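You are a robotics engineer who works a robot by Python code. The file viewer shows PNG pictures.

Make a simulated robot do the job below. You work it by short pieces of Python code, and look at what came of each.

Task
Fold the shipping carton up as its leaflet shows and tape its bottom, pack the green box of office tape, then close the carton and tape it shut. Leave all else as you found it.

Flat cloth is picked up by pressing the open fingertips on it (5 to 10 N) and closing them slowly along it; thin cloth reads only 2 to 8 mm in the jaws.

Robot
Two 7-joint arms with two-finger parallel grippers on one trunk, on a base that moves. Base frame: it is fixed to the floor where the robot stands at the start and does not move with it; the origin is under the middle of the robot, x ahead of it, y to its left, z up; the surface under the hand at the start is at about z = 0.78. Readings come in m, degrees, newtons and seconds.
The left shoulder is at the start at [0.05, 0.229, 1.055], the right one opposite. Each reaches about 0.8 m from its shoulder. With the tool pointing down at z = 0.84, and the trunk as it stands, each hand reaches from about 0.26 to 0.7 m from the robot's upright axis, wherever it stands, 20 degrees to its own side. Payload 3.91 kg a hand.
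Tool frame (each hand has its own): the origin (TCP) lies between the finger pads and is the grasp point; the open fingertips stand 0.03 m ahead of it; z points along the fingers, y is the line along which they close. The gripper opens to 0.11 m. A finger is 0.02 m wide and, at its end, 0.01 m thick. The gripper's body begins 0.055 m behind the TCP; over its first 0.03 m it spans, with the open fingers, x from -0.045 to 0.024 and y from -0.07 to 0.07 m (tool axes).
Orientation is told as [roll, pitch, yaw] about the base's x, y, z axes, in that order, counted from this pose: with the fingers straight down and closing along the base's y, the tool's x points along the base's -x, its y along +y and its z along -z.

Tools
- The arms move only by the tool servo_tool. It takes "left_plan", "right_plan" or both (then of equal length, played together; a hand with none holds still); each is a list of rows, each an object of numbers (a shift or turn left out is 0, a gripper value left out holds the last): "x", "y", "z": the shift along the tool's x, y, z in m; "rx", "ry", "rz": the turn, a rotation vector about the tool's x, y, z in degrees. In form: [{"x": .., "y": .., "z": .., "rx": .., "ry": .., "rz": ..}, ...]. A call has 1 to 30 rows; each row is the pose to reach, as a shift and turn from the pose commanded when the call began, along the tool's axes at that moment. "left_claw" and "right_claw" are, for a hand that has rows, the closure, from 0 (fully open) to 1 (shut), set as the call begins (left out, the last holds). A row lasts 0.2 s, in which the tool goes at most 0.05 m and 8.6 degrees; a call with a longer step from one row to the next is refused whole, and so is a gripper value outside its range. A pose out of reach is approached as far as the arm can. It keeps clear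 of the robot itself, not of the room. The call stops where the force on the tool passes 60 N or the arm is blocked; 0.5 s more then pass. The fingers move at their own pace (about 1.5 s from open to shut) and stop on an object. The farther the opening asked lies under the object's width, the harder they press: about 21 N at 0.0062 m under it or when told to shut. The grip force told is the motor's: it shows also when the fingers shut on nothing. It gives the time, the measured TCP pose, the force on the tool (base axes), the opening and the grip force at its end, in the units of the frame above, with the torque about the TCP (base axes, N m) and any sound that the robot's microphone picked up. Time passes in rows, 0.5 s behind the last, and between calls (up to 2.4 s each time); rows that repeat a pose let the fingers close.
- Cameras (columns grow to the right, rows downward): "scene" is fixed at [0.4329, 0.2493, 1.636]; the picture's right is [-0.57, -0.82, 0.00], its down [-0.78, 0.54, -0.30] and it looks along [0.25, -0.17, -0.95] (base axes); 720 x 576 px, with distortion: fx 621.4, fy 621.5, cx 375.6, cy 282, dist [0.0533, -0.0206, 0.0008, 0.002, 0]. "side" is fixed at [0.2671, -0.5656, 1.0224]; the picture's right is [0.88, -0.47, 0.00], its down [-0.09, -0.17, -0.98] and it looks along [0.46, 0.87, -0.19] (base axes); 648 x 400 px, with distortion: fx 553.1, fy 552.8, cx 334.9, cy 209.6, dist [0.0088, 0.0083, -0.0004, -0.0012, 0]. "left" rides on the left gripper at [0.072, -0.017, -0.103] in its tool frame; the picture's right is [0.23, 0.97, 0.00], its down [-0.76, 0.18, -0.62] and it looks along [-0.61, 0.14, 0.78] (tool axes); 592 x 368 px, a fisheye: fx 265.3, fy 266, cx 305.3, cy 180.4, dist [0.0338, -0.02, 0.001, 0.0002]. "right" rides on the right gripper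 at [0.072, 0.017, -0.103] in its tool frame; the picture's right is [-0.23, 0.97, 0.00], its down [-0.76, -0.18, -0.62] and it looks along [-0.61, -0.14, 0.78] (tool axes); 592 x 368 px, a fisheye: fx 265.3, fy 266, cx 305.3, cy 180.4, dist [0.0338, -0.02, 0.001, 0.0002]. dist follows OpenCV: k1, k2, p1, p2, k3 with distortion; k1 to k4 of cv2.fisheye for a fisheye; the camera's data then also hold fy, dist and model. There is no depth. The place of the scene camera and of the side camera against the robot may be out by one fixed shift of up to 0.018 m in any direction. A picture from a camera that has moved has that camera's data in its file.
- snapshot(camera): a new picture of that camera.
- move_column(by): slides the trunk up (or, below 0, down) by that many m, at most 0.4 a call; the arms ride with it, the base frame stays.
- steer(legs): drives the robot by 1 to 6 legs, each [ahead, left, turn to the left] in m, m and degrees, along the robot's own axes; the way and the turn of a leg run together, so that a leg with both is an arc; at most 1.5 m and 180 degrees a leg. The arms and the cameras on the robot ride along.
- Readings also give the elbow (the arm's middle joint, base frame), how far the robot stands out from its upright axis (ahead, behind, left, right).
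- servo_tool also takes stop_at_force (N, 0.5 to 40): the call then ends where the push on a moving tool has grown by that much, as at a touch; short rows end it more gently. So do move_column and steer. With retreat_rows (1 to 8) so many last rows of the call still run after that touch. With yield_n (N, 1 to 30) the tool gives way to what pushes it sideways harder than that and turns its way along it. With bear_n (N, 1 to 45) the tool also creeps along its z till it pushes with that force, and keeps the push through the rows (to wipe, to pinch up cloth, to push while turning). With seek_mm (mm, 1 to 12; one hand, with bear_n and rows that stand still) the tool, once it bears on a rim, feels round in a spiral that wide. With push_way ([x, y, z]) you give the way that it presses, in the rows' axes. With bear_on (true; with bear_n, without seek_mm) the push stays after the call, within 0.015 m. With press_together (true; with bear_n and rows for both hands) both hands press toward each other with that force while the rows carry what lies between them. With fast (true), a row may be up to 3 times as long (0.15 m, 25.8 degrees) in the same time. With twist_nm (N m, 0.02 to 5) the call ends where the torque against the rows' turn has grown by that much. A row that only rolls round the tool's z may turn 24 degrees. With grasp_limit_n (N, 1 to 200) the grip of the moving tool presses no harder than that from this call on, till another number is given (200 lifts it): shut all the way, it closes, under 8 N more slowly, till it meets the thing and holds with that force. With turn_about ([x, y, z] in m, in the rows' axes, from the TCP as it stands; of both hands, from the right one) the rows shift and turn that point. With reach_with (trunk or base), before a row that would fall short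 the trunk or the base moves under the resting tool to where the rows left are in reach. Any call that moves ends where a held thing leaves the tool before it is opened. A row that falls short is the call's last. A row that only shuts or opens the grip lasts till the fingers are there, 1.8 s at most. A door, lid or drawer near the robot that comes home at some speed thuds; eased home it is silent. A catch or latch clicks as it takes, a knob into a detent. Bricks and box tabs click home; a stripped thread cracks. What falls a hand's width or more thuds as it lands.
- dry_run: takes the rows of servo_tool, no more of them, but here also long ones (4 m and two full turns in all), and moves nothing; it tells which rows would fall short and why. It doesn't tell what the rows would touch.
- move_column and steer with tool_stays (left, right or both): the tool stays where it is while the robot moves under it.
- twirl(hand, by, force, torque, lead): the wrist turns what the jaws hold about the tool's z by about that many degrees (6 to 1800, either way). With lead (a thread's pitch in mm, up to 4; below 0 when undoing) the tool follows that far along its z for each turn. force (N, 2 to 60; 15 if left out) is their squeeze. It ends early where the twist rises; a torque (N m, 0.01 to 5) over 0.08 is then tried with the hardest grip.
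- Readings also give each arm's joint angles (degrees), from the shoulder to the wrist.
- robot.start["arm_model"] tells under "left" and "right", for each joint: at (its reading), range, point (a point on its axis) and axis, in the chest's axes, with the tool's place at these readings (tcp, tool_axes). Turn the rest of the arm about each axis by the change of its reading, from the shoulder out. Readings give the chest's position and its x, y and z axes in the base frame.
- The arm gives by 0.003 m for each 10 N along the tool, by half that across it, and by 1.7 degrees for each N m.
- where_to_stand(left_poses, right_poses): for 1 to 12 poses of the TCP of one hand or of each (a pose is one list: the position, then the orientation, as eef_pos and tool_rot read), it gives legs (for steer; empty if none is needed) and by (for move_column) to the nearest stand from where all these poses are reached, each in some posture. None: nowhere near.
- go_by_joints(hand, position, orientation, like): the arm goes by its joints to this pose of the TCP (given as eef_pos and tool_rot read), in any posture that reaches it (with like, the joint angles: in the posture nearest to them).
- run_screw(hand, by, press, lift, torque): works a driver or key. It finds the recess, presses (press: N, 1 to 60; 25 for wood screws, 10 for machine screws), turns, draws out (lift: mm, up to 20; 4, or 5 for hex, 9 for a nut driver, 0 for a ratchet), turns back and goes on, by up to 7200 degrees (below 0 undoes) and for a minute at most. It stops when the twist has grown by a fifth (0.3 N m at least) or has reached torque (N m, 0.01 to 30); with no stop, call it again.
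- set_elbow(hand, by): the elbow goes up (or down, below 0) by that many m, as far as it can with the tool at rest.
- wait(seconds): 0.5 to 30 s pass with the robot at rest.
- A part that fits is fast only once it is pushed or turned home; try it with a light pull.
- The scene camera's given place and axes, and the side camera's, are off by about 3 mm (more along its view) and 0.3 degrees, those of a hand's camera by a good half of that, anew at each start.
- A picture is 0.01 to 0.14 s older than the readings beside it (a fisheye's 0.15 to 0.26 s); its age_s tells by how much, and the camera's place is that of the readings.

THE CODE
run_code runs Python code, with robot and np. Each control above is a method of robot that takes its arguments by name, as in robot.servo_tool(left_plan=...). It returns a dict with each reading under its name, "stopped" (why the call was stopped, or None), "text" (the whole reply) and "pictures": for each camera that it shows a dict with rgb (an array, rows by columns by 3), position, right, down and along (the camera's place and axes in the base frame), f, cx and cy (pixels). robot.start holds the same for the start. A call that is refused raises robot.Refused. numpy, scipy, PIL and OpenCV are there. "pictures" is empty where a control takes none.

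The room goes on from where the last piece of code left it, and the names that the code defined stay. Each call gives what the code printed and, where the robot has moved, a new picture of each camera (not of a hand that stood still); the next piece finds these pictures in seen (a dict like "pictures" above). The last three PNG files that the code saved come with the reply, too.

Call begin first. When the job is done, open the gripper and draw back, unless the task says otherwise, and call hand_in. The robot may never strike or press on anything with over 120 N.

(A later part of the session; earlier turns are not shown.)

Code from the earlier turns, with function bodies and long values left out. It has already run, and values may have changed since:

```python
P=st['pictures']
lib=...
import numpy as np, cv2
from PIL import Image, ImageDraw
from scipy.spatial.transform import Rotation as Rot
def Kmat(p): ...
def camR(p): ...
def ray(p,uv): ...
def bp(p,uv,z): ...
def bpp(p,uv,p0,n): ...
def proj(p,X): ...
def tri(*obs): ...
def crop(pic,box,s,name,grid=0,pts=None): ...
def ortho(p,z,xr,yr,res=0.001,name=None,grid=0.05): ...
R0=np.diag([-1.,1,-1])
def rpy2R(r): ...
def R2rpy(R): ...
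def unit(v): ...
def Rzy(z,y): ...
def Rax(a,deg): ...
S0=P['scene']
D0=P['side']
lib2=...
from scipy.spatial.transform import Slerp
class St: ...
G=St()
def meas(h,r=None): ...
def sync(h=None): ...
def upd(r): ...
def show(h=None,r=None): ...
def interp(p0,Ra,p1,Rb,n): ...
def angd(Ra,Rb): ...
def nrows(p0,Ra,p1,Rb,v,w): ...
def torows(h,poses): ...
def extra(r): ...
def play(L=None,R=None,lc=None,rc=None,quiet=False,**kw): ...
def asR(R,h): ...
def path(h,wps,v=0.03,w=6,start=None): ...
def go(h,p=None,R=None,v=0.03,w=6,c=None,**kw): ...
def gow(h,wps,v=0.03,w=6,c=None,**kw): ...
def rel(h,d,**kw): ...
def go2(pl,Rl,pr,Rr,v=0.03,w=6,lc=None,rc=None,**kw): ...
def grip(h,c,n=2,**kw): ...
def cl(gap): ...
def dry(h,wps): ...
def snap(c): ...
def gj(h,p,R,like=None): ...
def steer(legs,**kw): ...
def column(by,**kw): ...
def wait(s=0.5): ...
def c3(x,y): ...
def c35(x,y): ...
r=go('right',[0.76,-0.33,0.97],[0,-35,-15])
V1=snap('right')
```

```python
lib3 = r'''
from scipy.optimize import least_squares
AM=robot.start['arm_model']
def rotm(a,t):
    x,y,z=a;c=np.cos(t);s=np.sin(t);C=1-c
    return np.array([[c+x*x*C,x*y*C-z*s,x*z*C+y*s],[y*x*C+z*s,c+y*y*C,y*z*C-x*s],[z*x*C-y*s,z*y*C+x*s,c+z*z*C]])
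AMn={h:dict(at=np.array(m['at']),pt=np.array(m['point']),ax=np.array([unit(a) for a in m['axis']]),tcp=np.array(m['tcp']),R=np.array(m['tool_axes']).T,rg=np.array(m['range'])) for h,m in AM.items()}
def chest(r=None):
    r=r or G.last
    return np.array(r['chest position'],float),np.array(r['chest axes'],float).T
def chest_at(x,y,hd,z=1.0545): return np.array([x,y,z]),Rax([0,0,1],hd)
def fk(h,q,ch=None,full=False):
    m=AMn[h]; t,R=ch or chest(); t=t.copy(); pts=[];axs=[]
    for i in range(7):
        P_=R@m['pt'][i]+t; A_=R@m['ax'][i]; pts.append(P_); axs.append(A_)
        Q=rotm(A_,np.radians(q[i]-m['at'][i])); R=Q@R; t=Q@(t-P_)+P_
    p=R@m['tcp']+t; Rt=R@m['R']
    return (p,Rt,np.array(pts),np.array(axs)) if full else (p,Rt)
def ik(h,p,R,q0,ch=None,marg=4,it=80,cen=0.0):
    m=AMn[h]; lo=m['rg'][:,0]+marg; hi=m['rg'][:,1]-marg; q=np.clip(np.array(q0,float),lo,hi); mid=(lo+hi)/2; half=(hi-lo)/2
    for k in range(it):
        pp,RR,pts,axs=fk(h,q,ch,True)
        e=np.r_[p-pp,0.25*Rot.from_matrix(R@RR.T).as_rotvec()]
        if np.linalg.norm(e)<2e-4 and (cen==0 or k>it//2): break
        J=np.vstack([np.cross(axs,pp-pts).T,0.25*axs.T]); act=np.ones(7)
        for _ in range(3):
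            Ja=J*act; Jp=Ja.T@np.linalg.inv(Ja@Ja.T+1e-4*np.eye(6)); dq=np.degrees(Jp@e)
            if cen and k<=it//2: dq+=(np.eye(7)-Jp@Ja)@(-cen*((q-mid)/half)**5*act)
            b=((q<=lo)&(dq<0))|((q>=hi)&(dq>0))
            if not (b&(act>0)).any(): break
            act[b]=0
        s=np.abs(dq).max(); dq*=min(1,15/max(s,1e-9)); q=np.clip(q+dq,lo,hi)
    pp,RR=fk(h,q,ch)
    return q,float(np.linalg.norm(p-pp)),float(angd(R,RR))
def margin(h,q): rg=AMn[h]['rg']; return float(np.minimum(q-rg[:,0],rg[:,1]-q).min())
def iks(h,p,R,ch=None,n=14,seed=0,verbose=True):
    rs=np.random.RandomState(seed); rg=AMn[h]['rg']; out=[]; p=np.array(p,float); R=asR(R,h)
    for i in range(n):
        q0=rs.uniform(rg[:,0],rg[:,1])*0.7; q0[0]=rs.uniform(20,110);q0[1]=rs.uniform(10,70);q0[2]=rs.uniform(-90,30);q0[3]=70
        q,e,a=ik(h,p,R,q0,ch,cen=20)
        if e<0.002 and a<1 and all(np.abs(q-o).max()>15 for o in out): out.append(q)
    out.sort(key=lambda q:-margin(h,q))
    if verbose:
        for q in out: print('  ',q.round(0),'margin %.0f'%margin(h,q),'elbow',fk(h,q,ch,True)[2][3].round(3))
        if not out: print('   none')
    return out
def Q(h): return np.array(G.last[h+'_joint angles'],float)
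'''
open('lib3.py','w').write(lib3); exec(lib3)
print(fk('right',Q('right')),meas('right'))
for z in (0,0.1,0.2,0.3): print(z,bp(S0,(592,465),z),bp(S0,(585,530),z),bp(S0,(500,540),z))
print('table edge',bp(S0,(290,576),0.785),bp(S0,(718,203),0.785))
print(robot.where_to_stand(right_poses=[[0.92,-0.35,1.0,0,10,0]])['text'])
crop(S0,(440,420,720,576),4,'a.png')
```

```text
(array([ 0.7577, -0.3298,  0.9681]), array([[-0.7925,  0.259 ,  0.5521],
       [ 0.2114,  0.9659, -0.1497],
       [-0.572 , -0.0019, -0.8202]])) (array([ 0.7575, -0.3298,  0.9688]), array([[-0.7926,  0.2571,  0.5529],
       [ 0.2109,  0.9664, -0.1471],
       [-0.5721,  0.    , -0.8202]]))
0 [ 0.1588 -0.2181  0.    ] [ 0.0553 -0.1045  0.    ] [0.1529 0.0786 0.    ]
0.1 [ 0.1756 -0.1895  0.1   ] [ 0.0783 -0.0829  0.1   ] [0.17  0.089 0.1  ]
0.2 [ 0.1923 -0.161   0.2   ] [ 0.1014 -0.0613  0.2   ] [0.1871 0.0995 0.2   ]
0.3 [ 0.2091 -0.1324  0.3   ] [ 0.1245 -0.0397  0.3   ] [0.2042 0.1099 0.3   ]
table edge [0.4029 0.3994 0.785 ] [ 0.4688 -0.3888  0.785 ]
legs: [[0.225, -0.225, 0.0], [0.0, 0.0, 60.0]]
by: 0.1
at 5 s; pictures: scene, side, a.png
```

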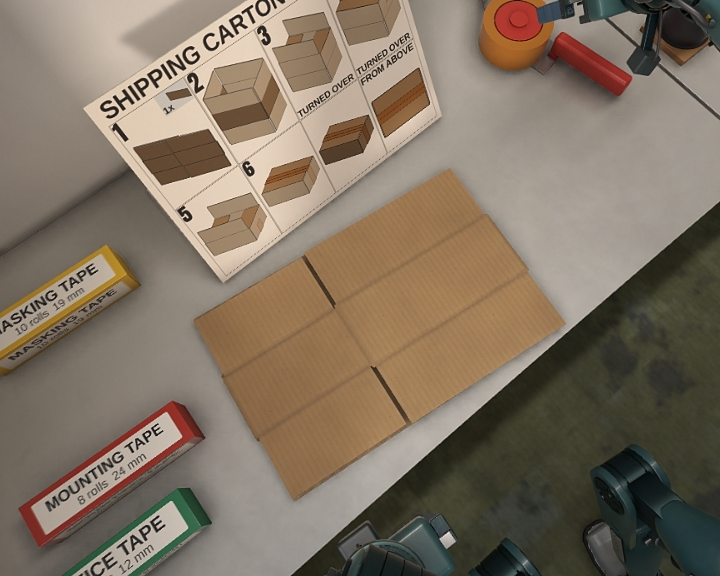

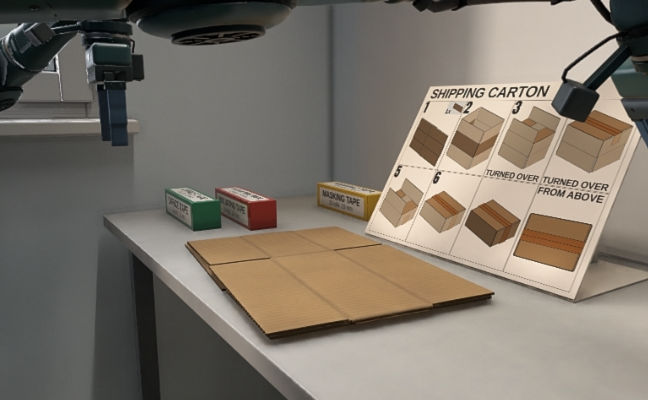

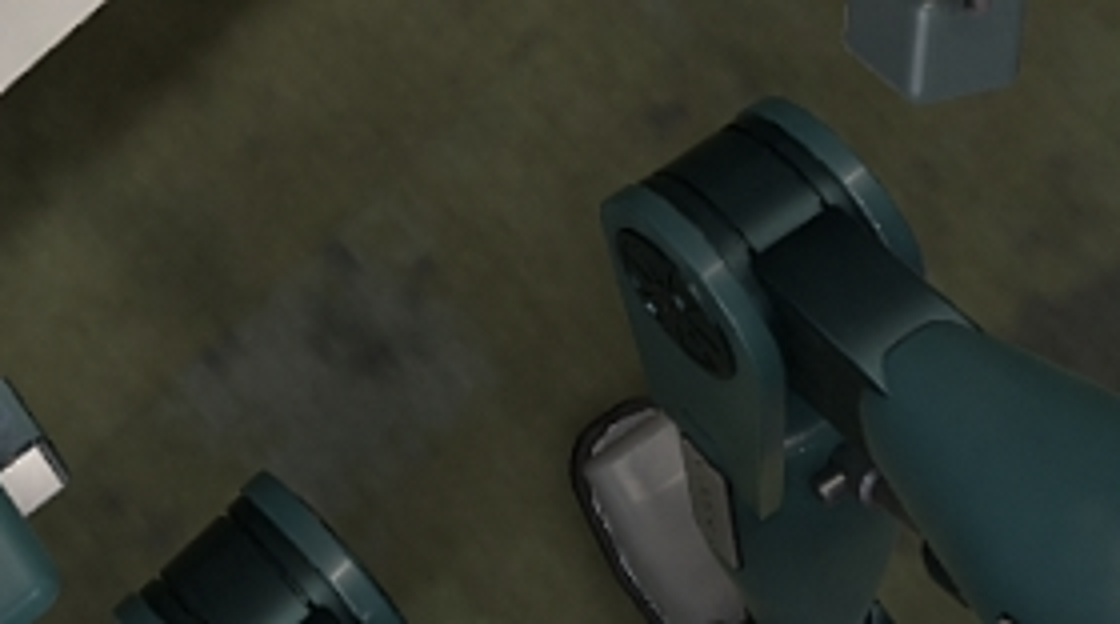

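```python
go('right',[0.68,-0.33,1.03],[0,-30,-15],quiet=True)
p,R=G.cmd['right']
play(R=[(p,R@Rax([0,0,1],a)) for a in np.arange(15,181,15)])
steer([[0.12,0,0]])
show()
V2=snap('right')
```

```text
>> right joints allow a turn about the tool's z of: [320.0, -20.0]
  >> right joints allow a turn about the tool's z of: [140.0, -200.0]
R p [0.6797, -0.3299, 1.027] rpy [-0.3, 30.2, 164.8] F [0.9, -0.6, -0.3] T [-0.02, -0.05, 0.02] gap 0.11 gf 0.0 J [103.4, 35.0, -88.4, 55.0, -103.4, 79.1, 35.4]
None [0.1224, -0.003, 0.1] [0.1217, 0.0001, 1.056]
L p [0.4896, 0.2787, 0.9875] rpy [-0.1, 0.0, -0.1] F [0.3, -0.2, -0.7] T [-0.02, -0.02, -0.03] gap 0.1099 gf 0.1 J [82.7, 63.0, -56.5, 119.3, 100.9, -115.1, 57.8]
R p [0.8002, -0.3332, 1.0269] rpy [-0.2, 30.0, 164.8] F [-0.4, 0.5, 0.0] T [-0.01, 0.02, -0.02] gap 0.11 gf 0.1 J [103.4, 35.0, -88.4, 55.1, -103.4, 79.1, 35.2]
at 10 s; pictures: scene, right, left, side
```

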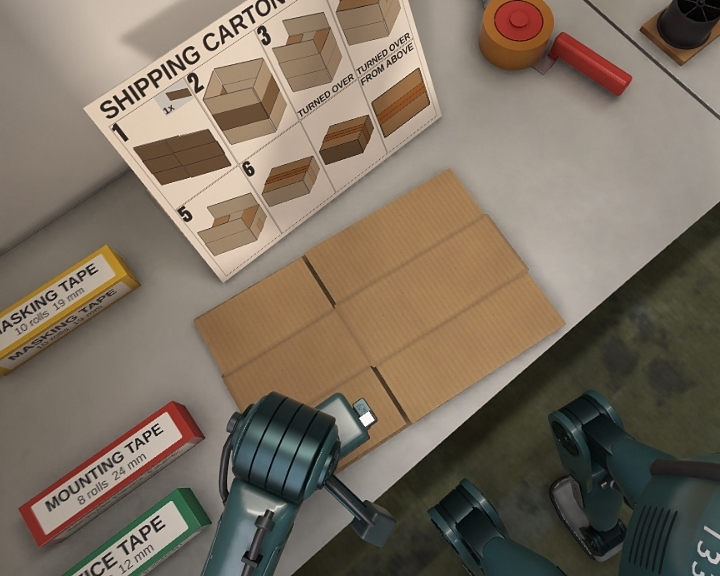

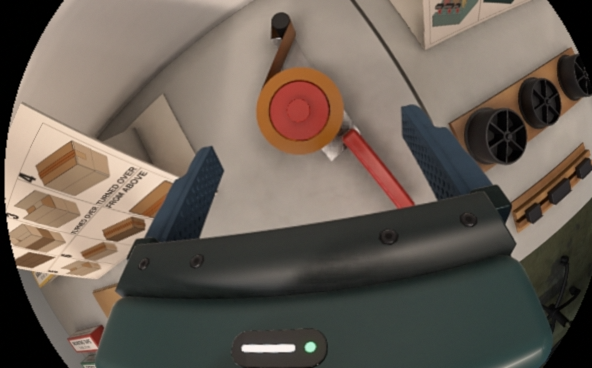

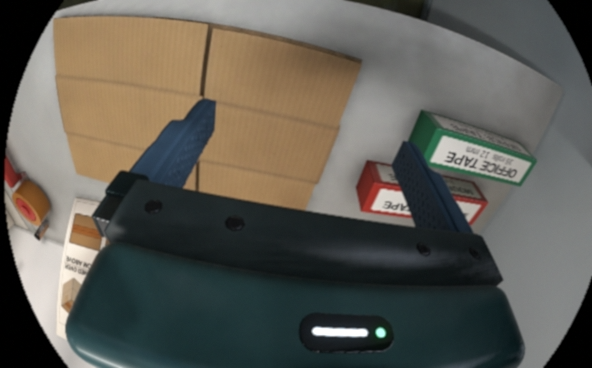

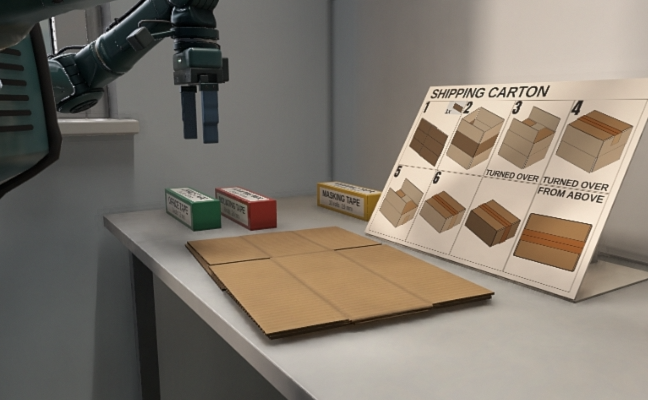

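```python
crop(V2,(230,0,430,220),5,'b.png',20)
Rv=Rax([0,0,1],-5)@Rax([0,1,0],-38)@Rax([0,0,1],180)@R0
dry('right',[([0.90,-0.33,0.93],Rv)])
go('right',[0.89,-0.33,0.93],Rv)
V3=snap('right'); crop(V3,(180,0,420,230),4.5,'a.png',20)
```

```text
right hand would fall short: row 1 (row 1: joint 4 at its end (1 is at the shoulder); short by 0.012 m and 1.0 degrees; no clear posture reaches the last pose from here; it does with the base 0.1 m ahead and 0.0 to the left; it does with the tool turned by [-3.0, -30.0, 0.0] degrees about the base axes; with reach_with the robot looks for a place from which the rows are in reach)
  >> right joints allow a turn about the tool's z of: [160.0, -180.0]
R p [0.8908, -0.3264, 0.9308] rpy [0.1, 38.2, 175.2] F [-0.4, -1.3, -0.1] T [0.0, -0.03, 0.04] gap 0.11 gf 0.1 J [91.5, 16.6, -83.9, 17.3, -99.8, 55.3, 6.5]
at 12 s; pictures: scene, right, side, b.png, a.png
```

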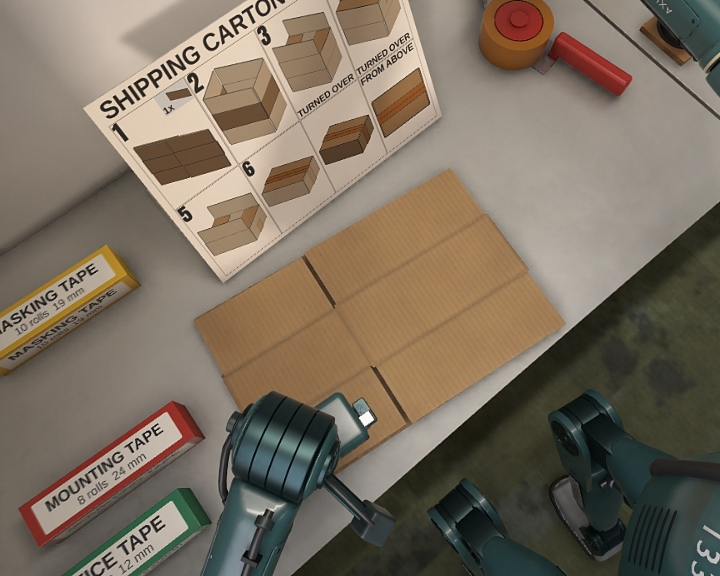

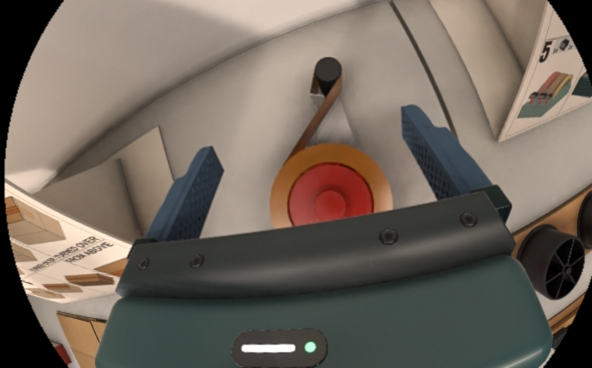

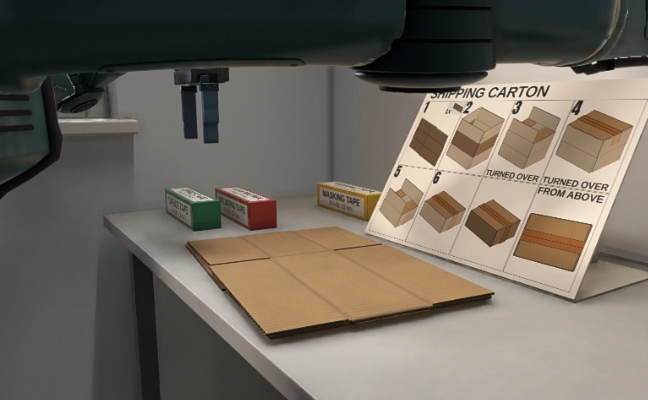

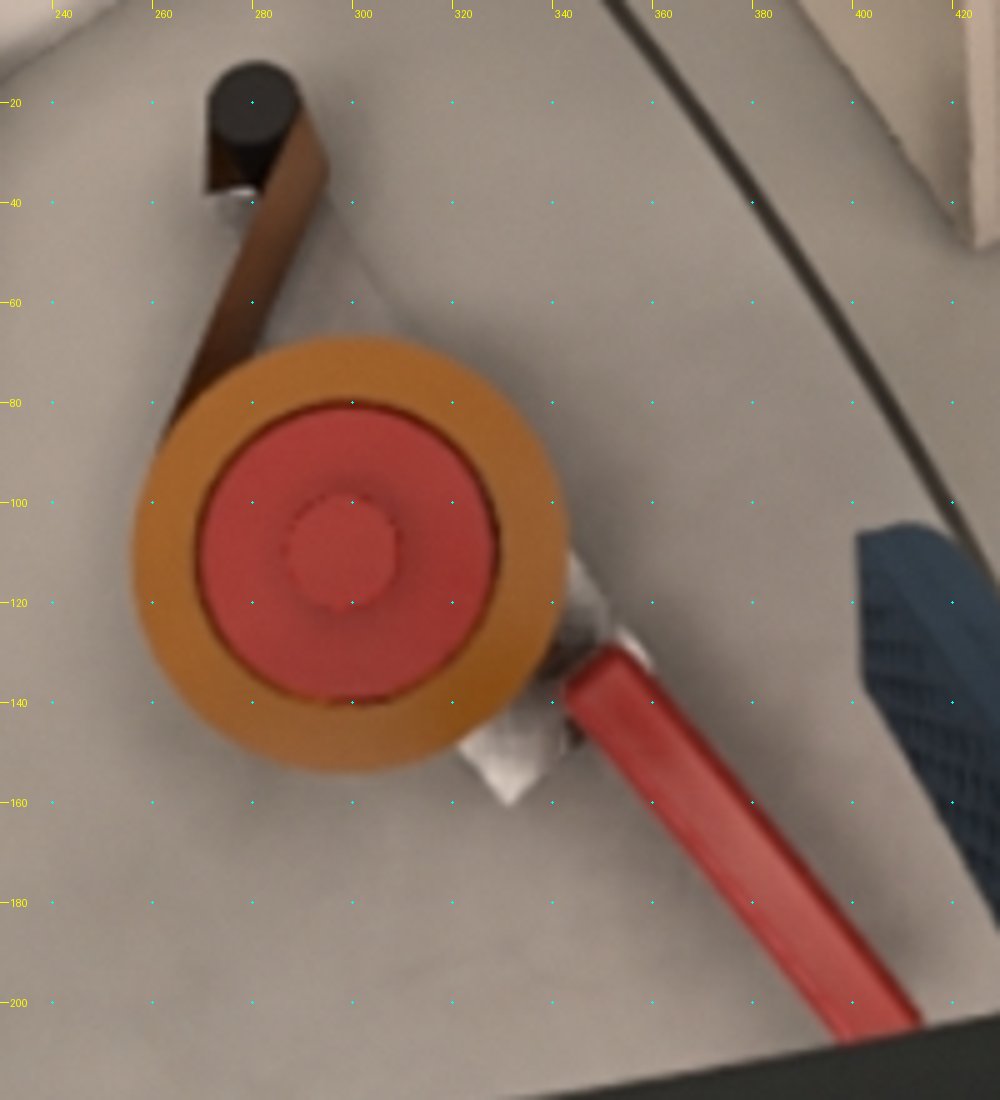

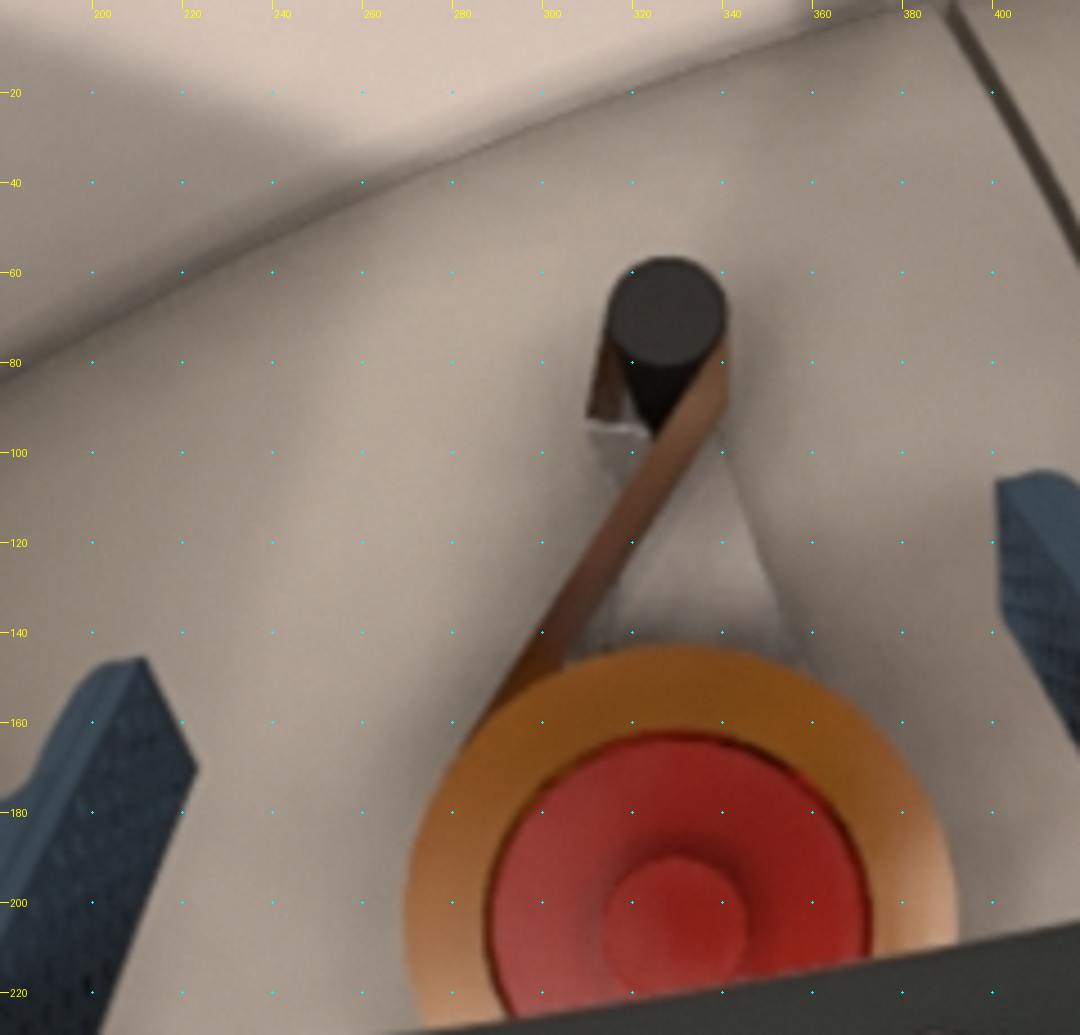

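```python
def cc(box,s): return lambda x,y:(box[0]+x/s-.5,box[1]+y/s-.5)
a=cc((180,0),4.5); b=cc((230,0),5); v1=cc((150,0),4); s4=cc((450,0),4)
print('roller top',tri((V3,a(667,311)),(V2,b(254,103))))
print('hub top',tri((V3,a(676,925)),(V2,b(343,552)),(V1,v1(746,292))))
print('hub scene',bp(S0,s4(277,77),0.865))
print('tab bottom',tri((V3,a(588,419)),(V2,b(207,194))))
print('plate corner',bp(V2,b(509,805),0.783),bp(S0,s4(376,298),0.783))
go('right',[0.80,-0.33,0.99],Rv,quiet=True)
steer([[0.10,-0.10,0]])
show()
```

```text
roller top (array([ 0.9836, -0.359 ,  0.8148]), [0.0002, 0.0002])
hub top (array([ 0.8593, -0.3271,  0.836 ]), [0.0017, 0.0021, 0.0006])
hub scene [ 0.8509 -0.2994  0.865 ]
tab bottom (array([ 0.9639, -0.3364,  0.8182]), [0.0002, 0.0002])
plate corner [ 0.7822 -0.3326  0.783 ] [ 0.7897 -0.3241  0.783 ]
  >> right joints allow a turn about the tool's z of: [140.0, -200.0]
None [0.2227, -0.1002, 0.2] [0.2236, -0.1009, 1.0561]
L p [0.5899, 0.1779, 0.988] rpy [-0.1, 0.0, -0.1] F [-0.6, 0.4, 0.7] T [0.0, 0.01, 0.03] gap 0.1099 gf 0.1 J [82.7, 63.0, -56.5, 119.3, 100.9, -115.1, 57.8]
R p [0.9003, -0.4304, 0.9896] rpy [0.0, 38.3, 175.1] F [0.3, 0.6, 0.3] T [0.0, -0.01, 0.0] gap 0.11 gf 0.0 J [97.9, 43.6, -87.9, 69.1, -107.5, 66.4, 33.2]
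at 15 s; pictures: scene, right, left, side
```

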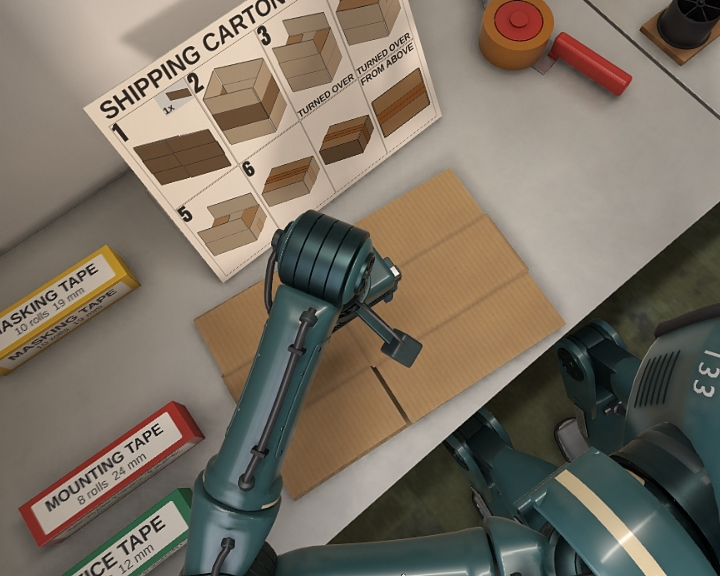

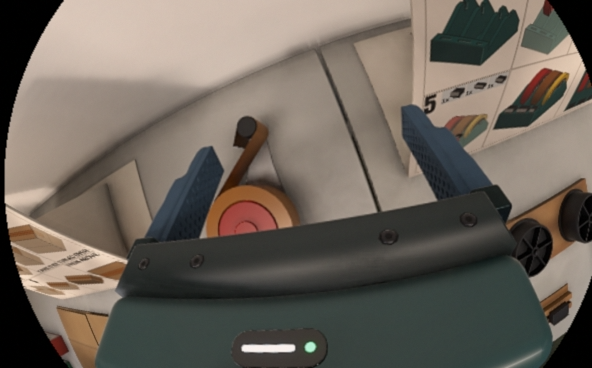

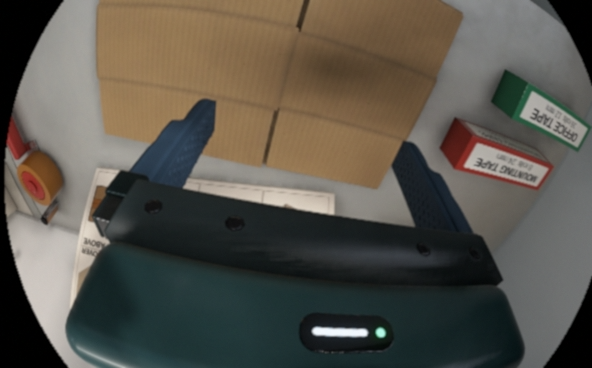

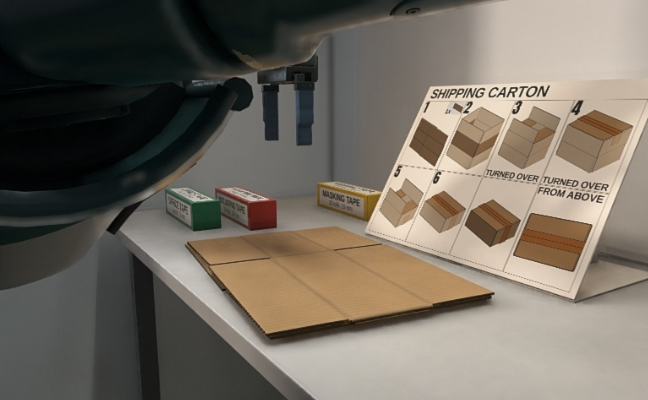

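```python
V4=snap('right')
print('wall',bp(V3,[(320,24),(230,62),(180,85)],0.78),bp(V4,[(318,46),(150,125)],0.78))
print('leaflet2 corner',bp(V4,(410,177),0.78),bp(V3,(498,140),0.78))
print('leaflet1 back',bp(V3,(160,126),0.78))
a=cc((180,0),4.5)
go('right',[0.96,-0.35,0.905],Rax([0,0,1],-5)@Rax([0,1,0],-30)@Rax([0,0,1],180)@R0,v=0.02)
V5=snap('right'); crop(V5,(210,0,410,210),5.5,'a.png',20)
```

```text
wall [[ 1.0568 -0.3694  0.78  ]
 [ 1.047  -0.2548  0.78  ]
 [ 1.0456 -0.1821  0.78  ]] [[ 1.0696 -0.4643  0.78  ]
 [ 1.0486 -0.1824  0.78  ]]
leaflet2 corner [ 0.868 -0.529  0.78 ] [ 0.8737 -0.5301  0.78  ]
leaflet1 back [ 1.0037 -0.1417  0.78  ]
  >> right joints allow a turn about the tool's z of: [150.0, -190.0]
R p [0.9606, -0.3491, 0.9057] rpy [0.2, 29.9, 175.1] F [-0.2, -0.1, -0.1] T [0.05, -0.03, 0.0] gap 0.11 gf 0.1 J [90.7, 17.8, -87.9, 34.7, -103.4, 64.4, 24.2]
at 17 s; pictures: scene, right, side, a.png
```

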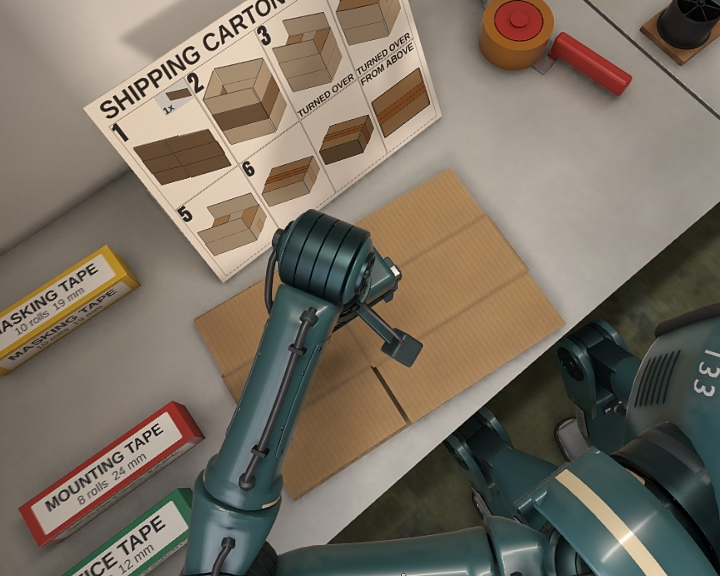

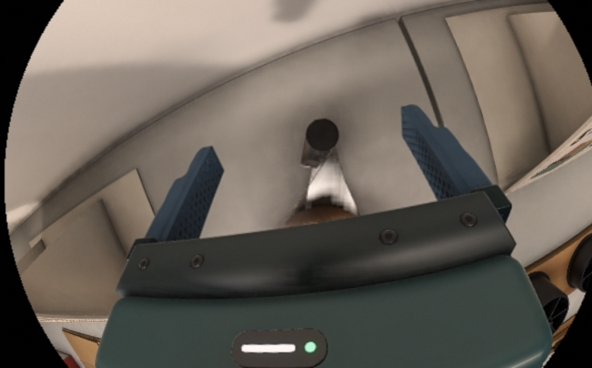

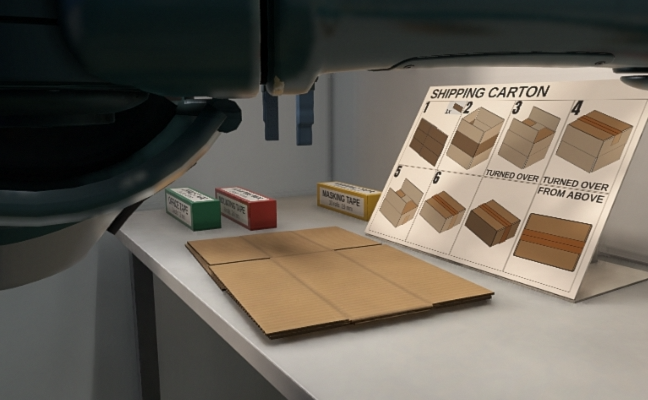

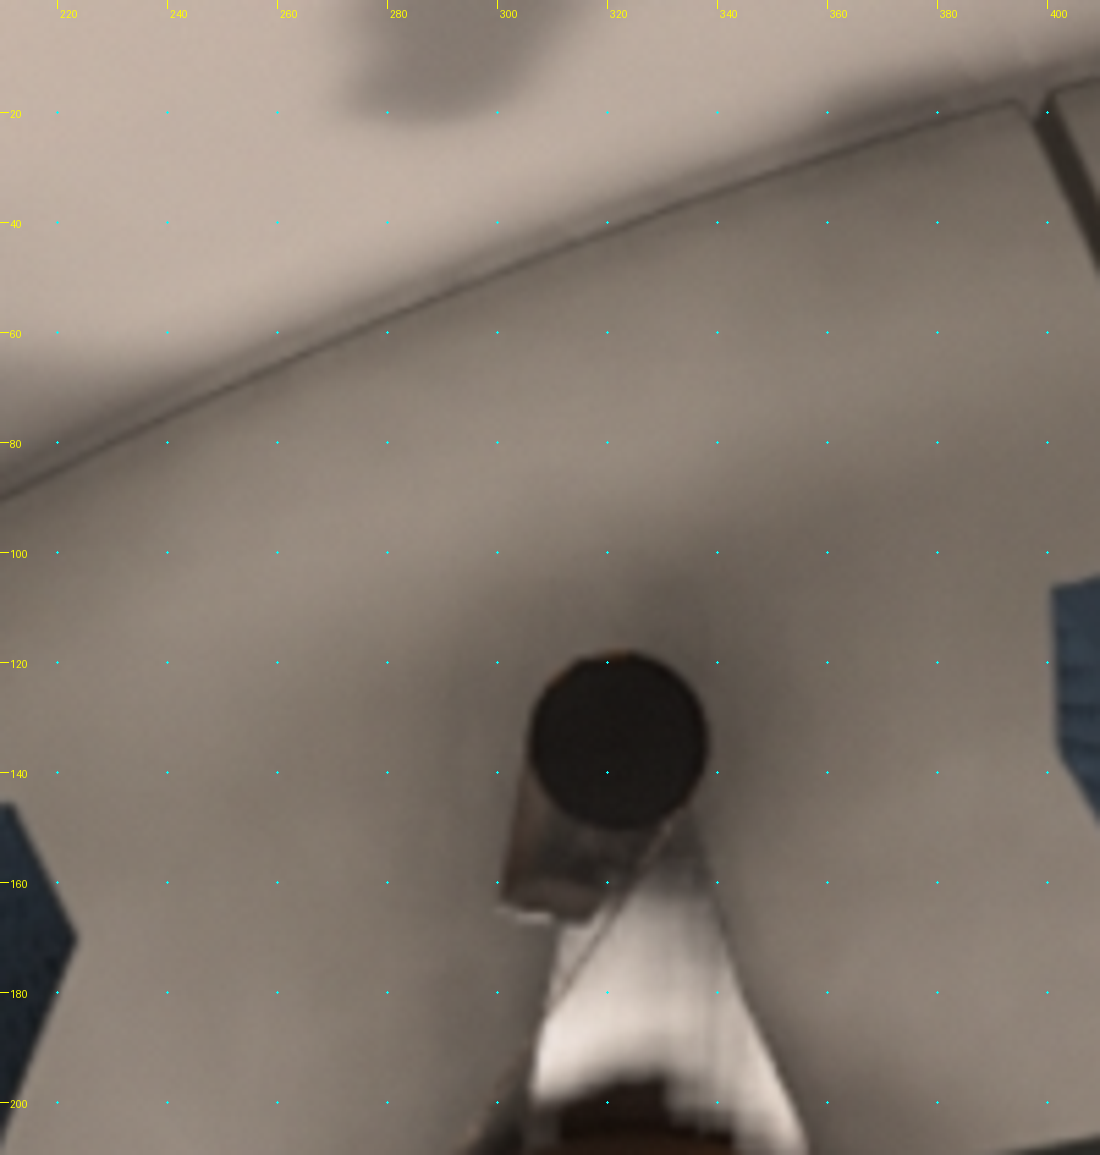

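```python
e=cc((210,0),5.5)
print('roller top',tri((V3,a(667,311)),(V2,b(254,103)),(V5,e(619,741))))
go('right',[0.95,-0.33,0.93],None,v=0.02,quiet=True)
Rv=Rax([0,1,0],-15)@Rax([0,0,1],-110)@R0
dry('right',[([0.95,-0.30,0.90],Rv)])
go('right',[0.95,-0.305,0.90],Rv,v=0.02)
V6=snap('right'); crop(V6,(200,0,420,210),5,'a.png',20)
print(V6['position'],V6['along'])
```

```text
roller top (array([ 0.9747, -0.3581,  0.8334]), [0.0011, 0.001, 0.0003])
  >> right joints allow a turn about the tool's z of: [140.0, -200.0]
right hand would fall short: row 1 (row 1: the arm is stretched; short by 0.014 m and 25.0 degrees; no clear posture reaches the last pose from here; it does with the base 0.1 m ahead and 0.0 to the left; it does with the tool turned by [12.0, -27.0, 3.0] degrees about the base axes; with reach_with the robot looks for a place from which the rows are in reach)
  >> right hand out of reach, approached as far as the arm can: row 9 (row 9: the arm is stretched; short by 0.002 m and 3.0 degrees) | right joints allow a turn about the tool's z of: [210.0, -130.0]
  !! right off by [-0.0007 -0.0076  0.0077] 26.2
  STOPPED: None
R p [0.9493, -0.3126, 0.9077] rpy [13.5, 15.4, -133.6] F [-0.2, -0.7, 0.1] T [0.0, -0.02, -0.01] gap 0.11 gf 0.1 J [92.7, 3.5, -86.8, 9.6, -93.6, 72.9, -38.5]
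[ 0.9722 -0.2774  1.0279] [-0.2263 -0.3027 -0.9258]
at 20 s; pictures: scene, right, side, a.png
```

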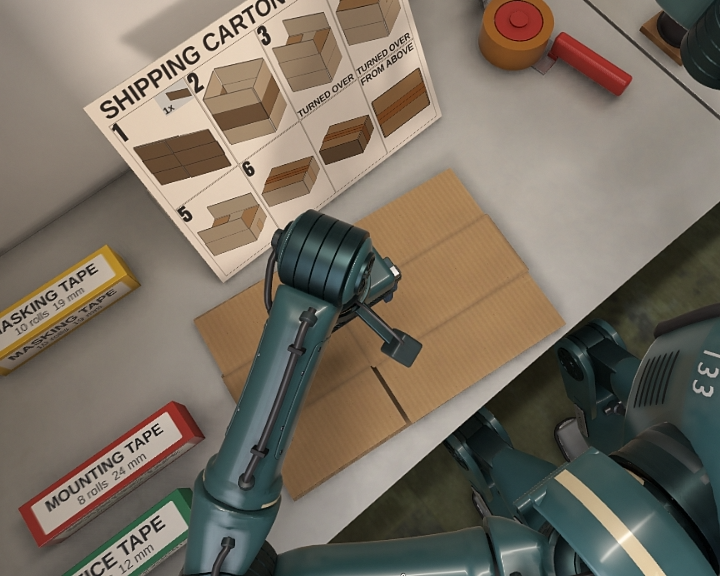

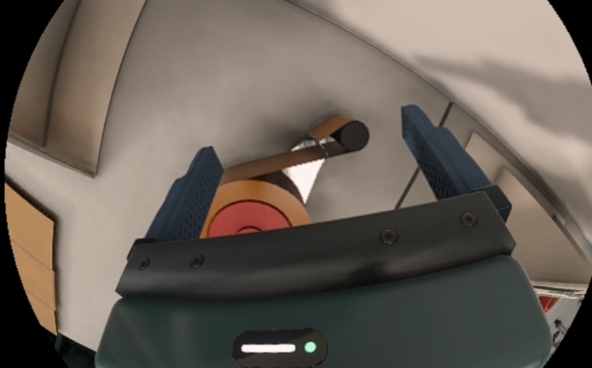

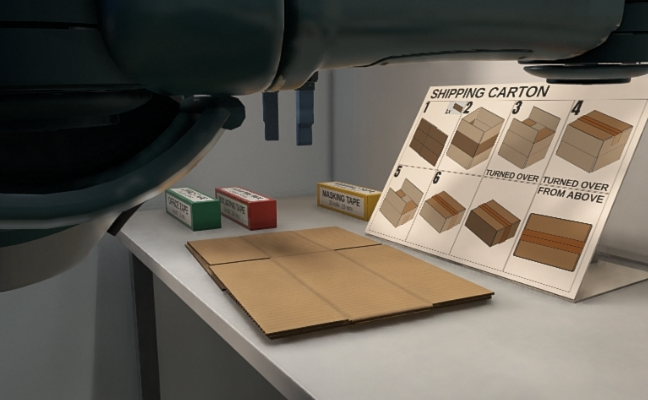

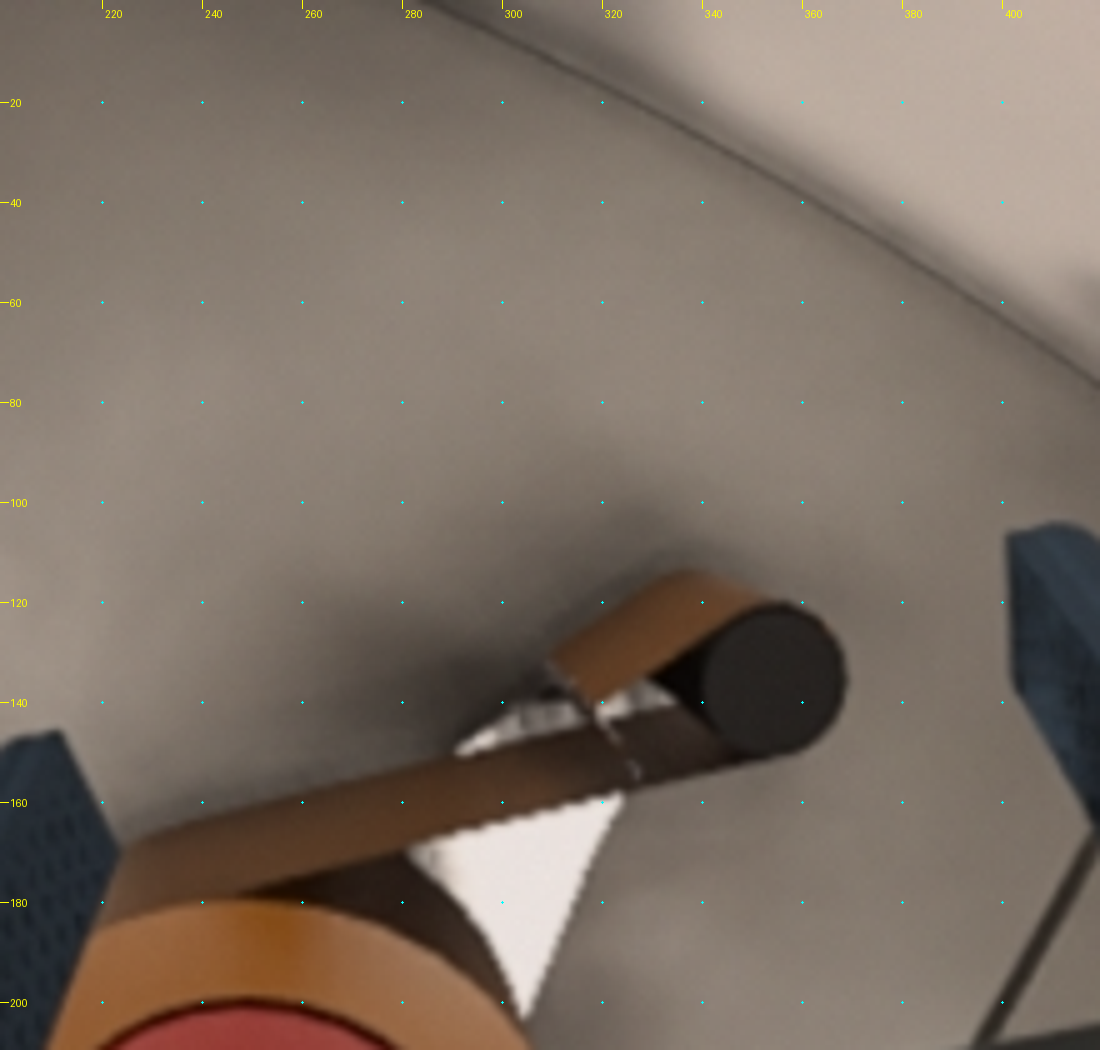

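```python
f=cc((200,0),5)
rt=tri((V3,a(667,311)),(V2,b(254,103)),(V5,e(619,741)),(V6,f(775,680)));print('roller top',rt)
print('blade edge top',tri((V6,f(592,705)),(V5,e(500,907)),(V3,a(588,420))))
print('blade inner top',tri((V6,f(640,778)),(V5,e(585,922))))
print('blade edge bottom',bp(V6,f(550,658),0.783))
print('roller dia',np.linalg.norm(bp(V5,e(530,741),0.8335)-bp(V5,e(709,741),0.8335)))
print('roll dia',np.linalg.norm(bp(V2,b(133,556),0.8335)-bp(V2,b(569,552),0.8335)),(bp(V2,b(133,556),0.8335)+bp(V2,b(569,552),0.8335))/2)
Rv=Rax([0,0,1],10)@Rax([0,1,0],-25)@Rax([0,0,1],180)@R0
gow('right',[([0.88,-0.34,0.95],Rv),([0.78,-0.37,0.92],Rv)],v=0.025)
V7=snap('right'); crop(V7,(200,0,420,230),4.5,'a.png',20)
go('right',[0.74,-0.37,0.90],Rax([0,0,1],10)@Rax([0,1,0],-10)@Rax([0,0,1],-90)@R0,v=0.025)
V8=snap('right'); crop(V8,(160,0,460,230),4,'b.png',20)
```

```text
roller top (array([ 0.9748, -0.358 ,  0.8328]), [0.0012, 0.0008, 0.0003, 0.0005])
blade edge top (array([ 0.9578, -0.3357,  0.8317]), [0.0018, 0.0003, 0.0018])
blade inner top (array([ 0.9515, -0.3465,  0.8325]), [0.0009, 0.0009])
blade edge bottom [ 0.957  -0.3363  0.783 ]
roller dia 0.023878105123259802
roll dia 0.10643088402366727 [ 0.8575 -0.3272  0.8335]
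  >> right joints allow a turn about the tool's z of: [140.0, -200.0]
R p [0.7817, -0.3704, 0.9215] rpy [0.3, 25.0, -170.1] F [0.6, -0.2, -0.7] T [0.01, 0.0, 0.04] gap 0.11 gf 0.0 J [93.2, 54.4, -87.4, 97.0, -101.6, 74.1, 34.3]
  >> right joints allow a turn about the tool's z of: [230.0, -110.0]
R p [0.74, -0.3692, 0.9026] rpy [9.8, -0.2, -80.1] F [1.3, 0.4, -0.1] T [-0.02, 0.01, 0.01] gap 0.11 gf 0.1 J [94.9, 52.7, -90.3, 95.8, -92.1, 85.1, -56.8]
at 26 s; pictures: scene, right, side, a.png, b.png
```

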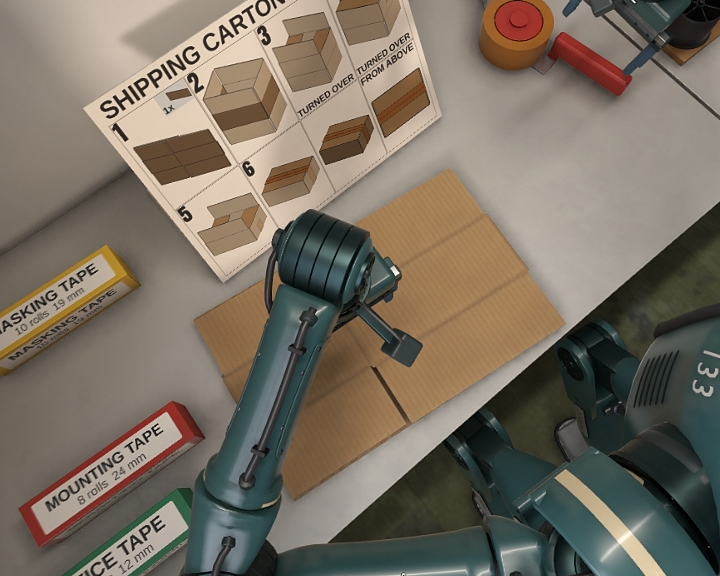

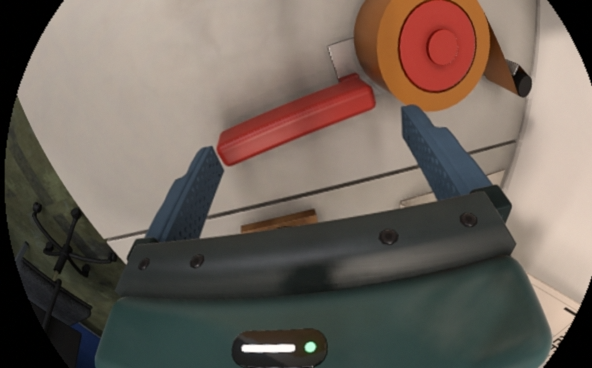

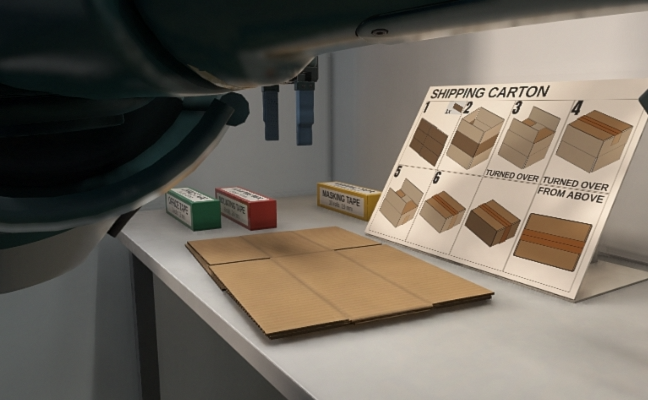

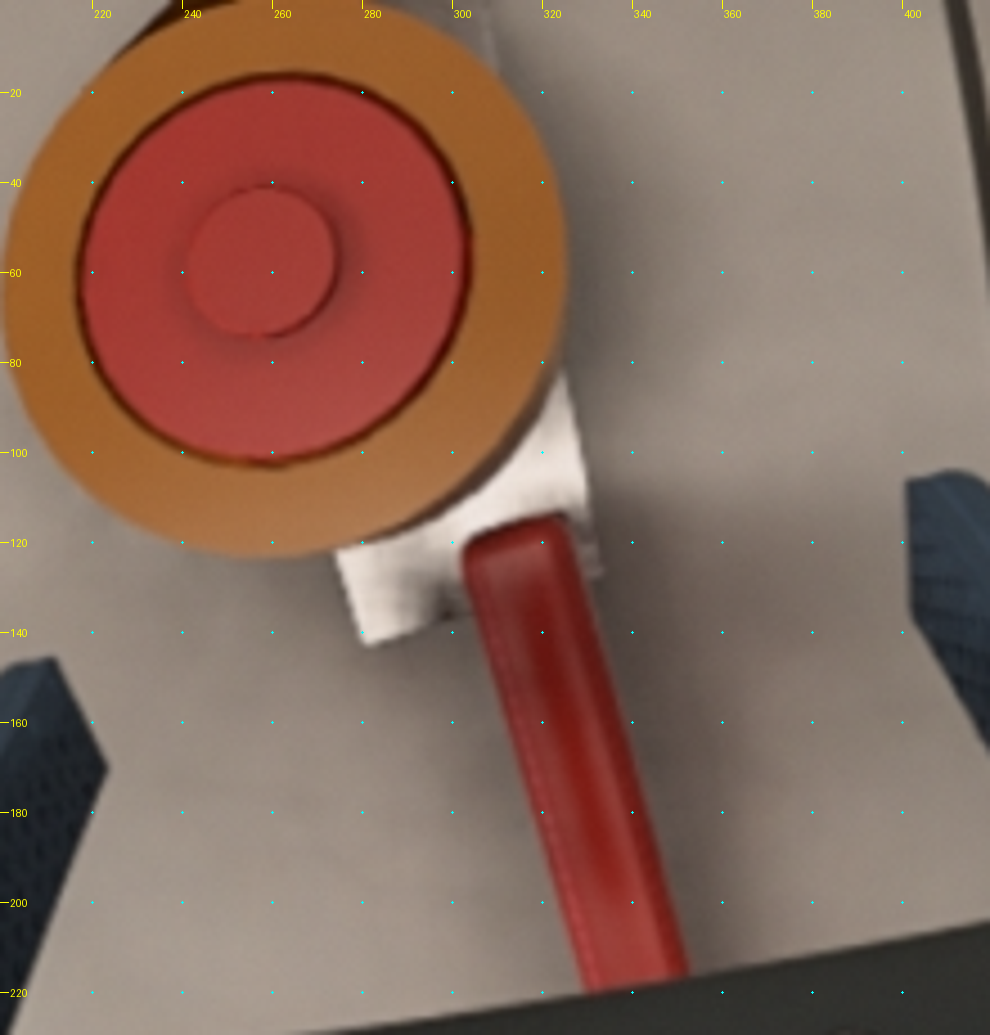

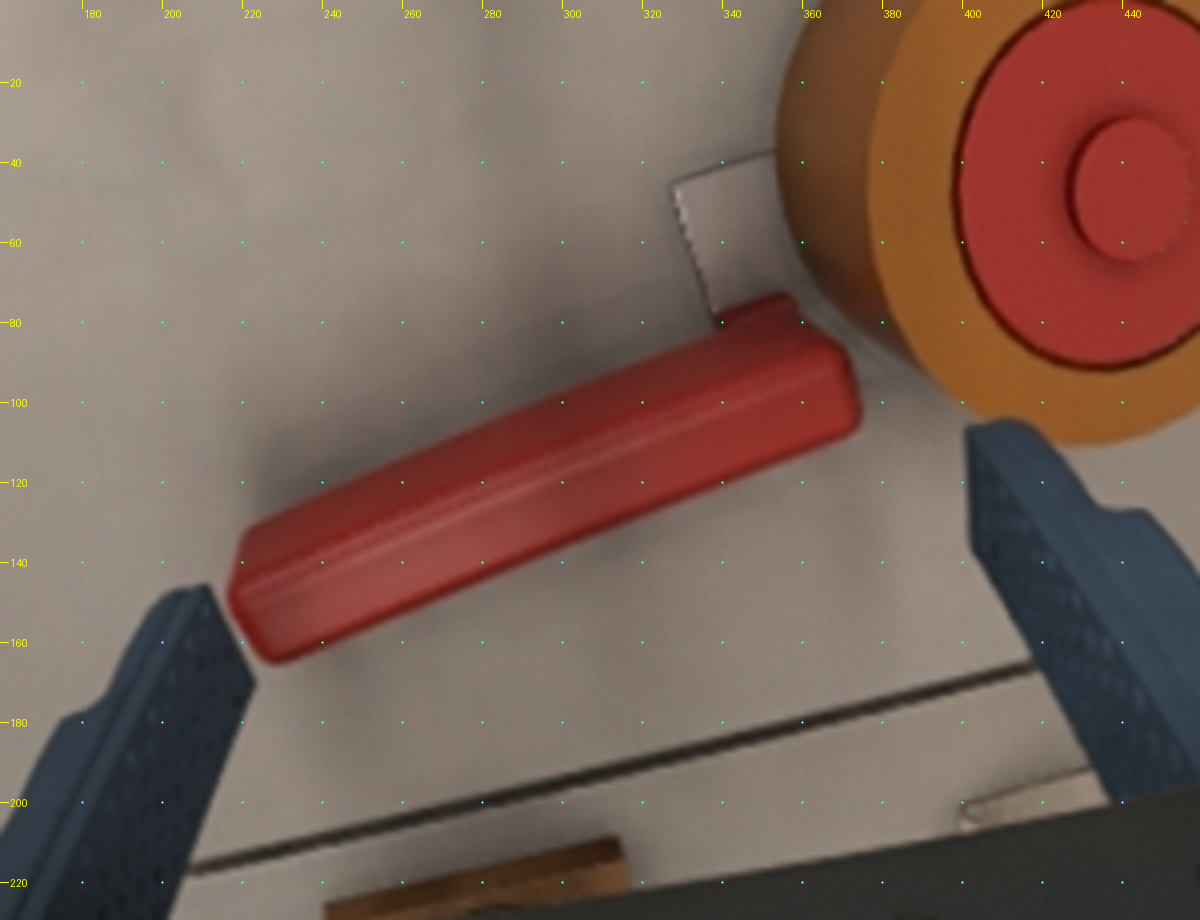

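```python
g=cc((200,0),4.5); h8=cc((160,0),4)
print('handle front top L',tri((V7,g(466,548)),(V8,h8(845,350))))
print('handle front top R',tri((V7,g(565,515)),(V8,h8(862,425))))
print('plate corner',tri((V7,g(366,646)),(V8,h8(671,185)),(V2,b(509,805))))
print('hub',tri((V7,g(261,262)),(V8,h8(1135,188)),(V2,b(343,552)),(V3,a(676,925))))
print('plate rear R',bp(V7,g(604,576),0.783))
for z in (0.82,0.823):
  print(z,'rear top',bp(V8,h8(232,595),z),bp(V8,h8(272,665),z),'front',bp(V8,h8(845,350),z),bp(V8,h8(862,425),z), 'V7 edges',bp(V7,[g(466,560),g(572,530),g(585,988),g(689,975)],z))
ortho(V7,0.822,(0.62,1.0),(-0.48,-0.24),0.0004,'a.png',0.02)
ortho(V8,0.822,(0.62,1.0),(-0.48,-0.24),0.0004,'b.png',0.02)
go('right',[0.66,-0.33,1.0],Rax([0,0,1],-30)@R0)
```

```text
handle front top L (array([ 0.8014, -0.3601,  0.8246]), [0.0014, 0.0014])
handle front top R (array([ 0.8073, -0.3779,  0.8204]), [0.002, 0.002])
plate corner (array([ 0.7803, -0.3331,  0.7818]), [0.0016, 0.0003, 0.0019])
hub (array([ 0.8585, -0.3262,  0.8298]), [0.0031, 0.0018, 0.0003, 0.0021])
plate rear R [ 0.7926 -0.3866  0.783 ]
0.82 rear top [ 0.6813 -0.396   0.82  ] [ 0.6856 -0.4134  0.82  ] front [ 0.8044 -0.3607  0.82  ] [ 0.8089 -0.3766  0.82  ] V7 edges [[ 0.7981 -0.3605  0.82  ]
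 [ 0.8031 -0.3805  0.82  ]
 [ 0.7128 -0.3812  0.82  ]
 [ 0.7153 -0.4022  0.82  ]]
0.823 rear top [ 0.682  -0.3944  0.823 ] [ 0.6862 -0.4115  0.823 ] front [ 0.8031 -0.3597  0.823 ] [ 0.8075 -0.3753  0.823 ] V7 edges [[ 0.7982 -0.3608  0.823 ]
 [ 0.8031 -0.3805  0.823 ]
 [ 0.714  -0.3813  0.823 ]
 [ 0.7165 -0.402   0.823 ]]
  >> right joints allow a turn about the tool's z of: [270.0, -80.0]
R p [0.6588, -0.3283, 1.0008] rpy [-0.3, -0.3, -30.2] F [0.3, -0.4, -0.4] T [-0.02, 0.02, -0.02] gap 0.11 gf 0.0 J [103.9, 50.3, -83.5, 103.8, -77.3, 104.7, -94.4]
at 28 s; pictures: scene, right, side, a.png, b.png
```

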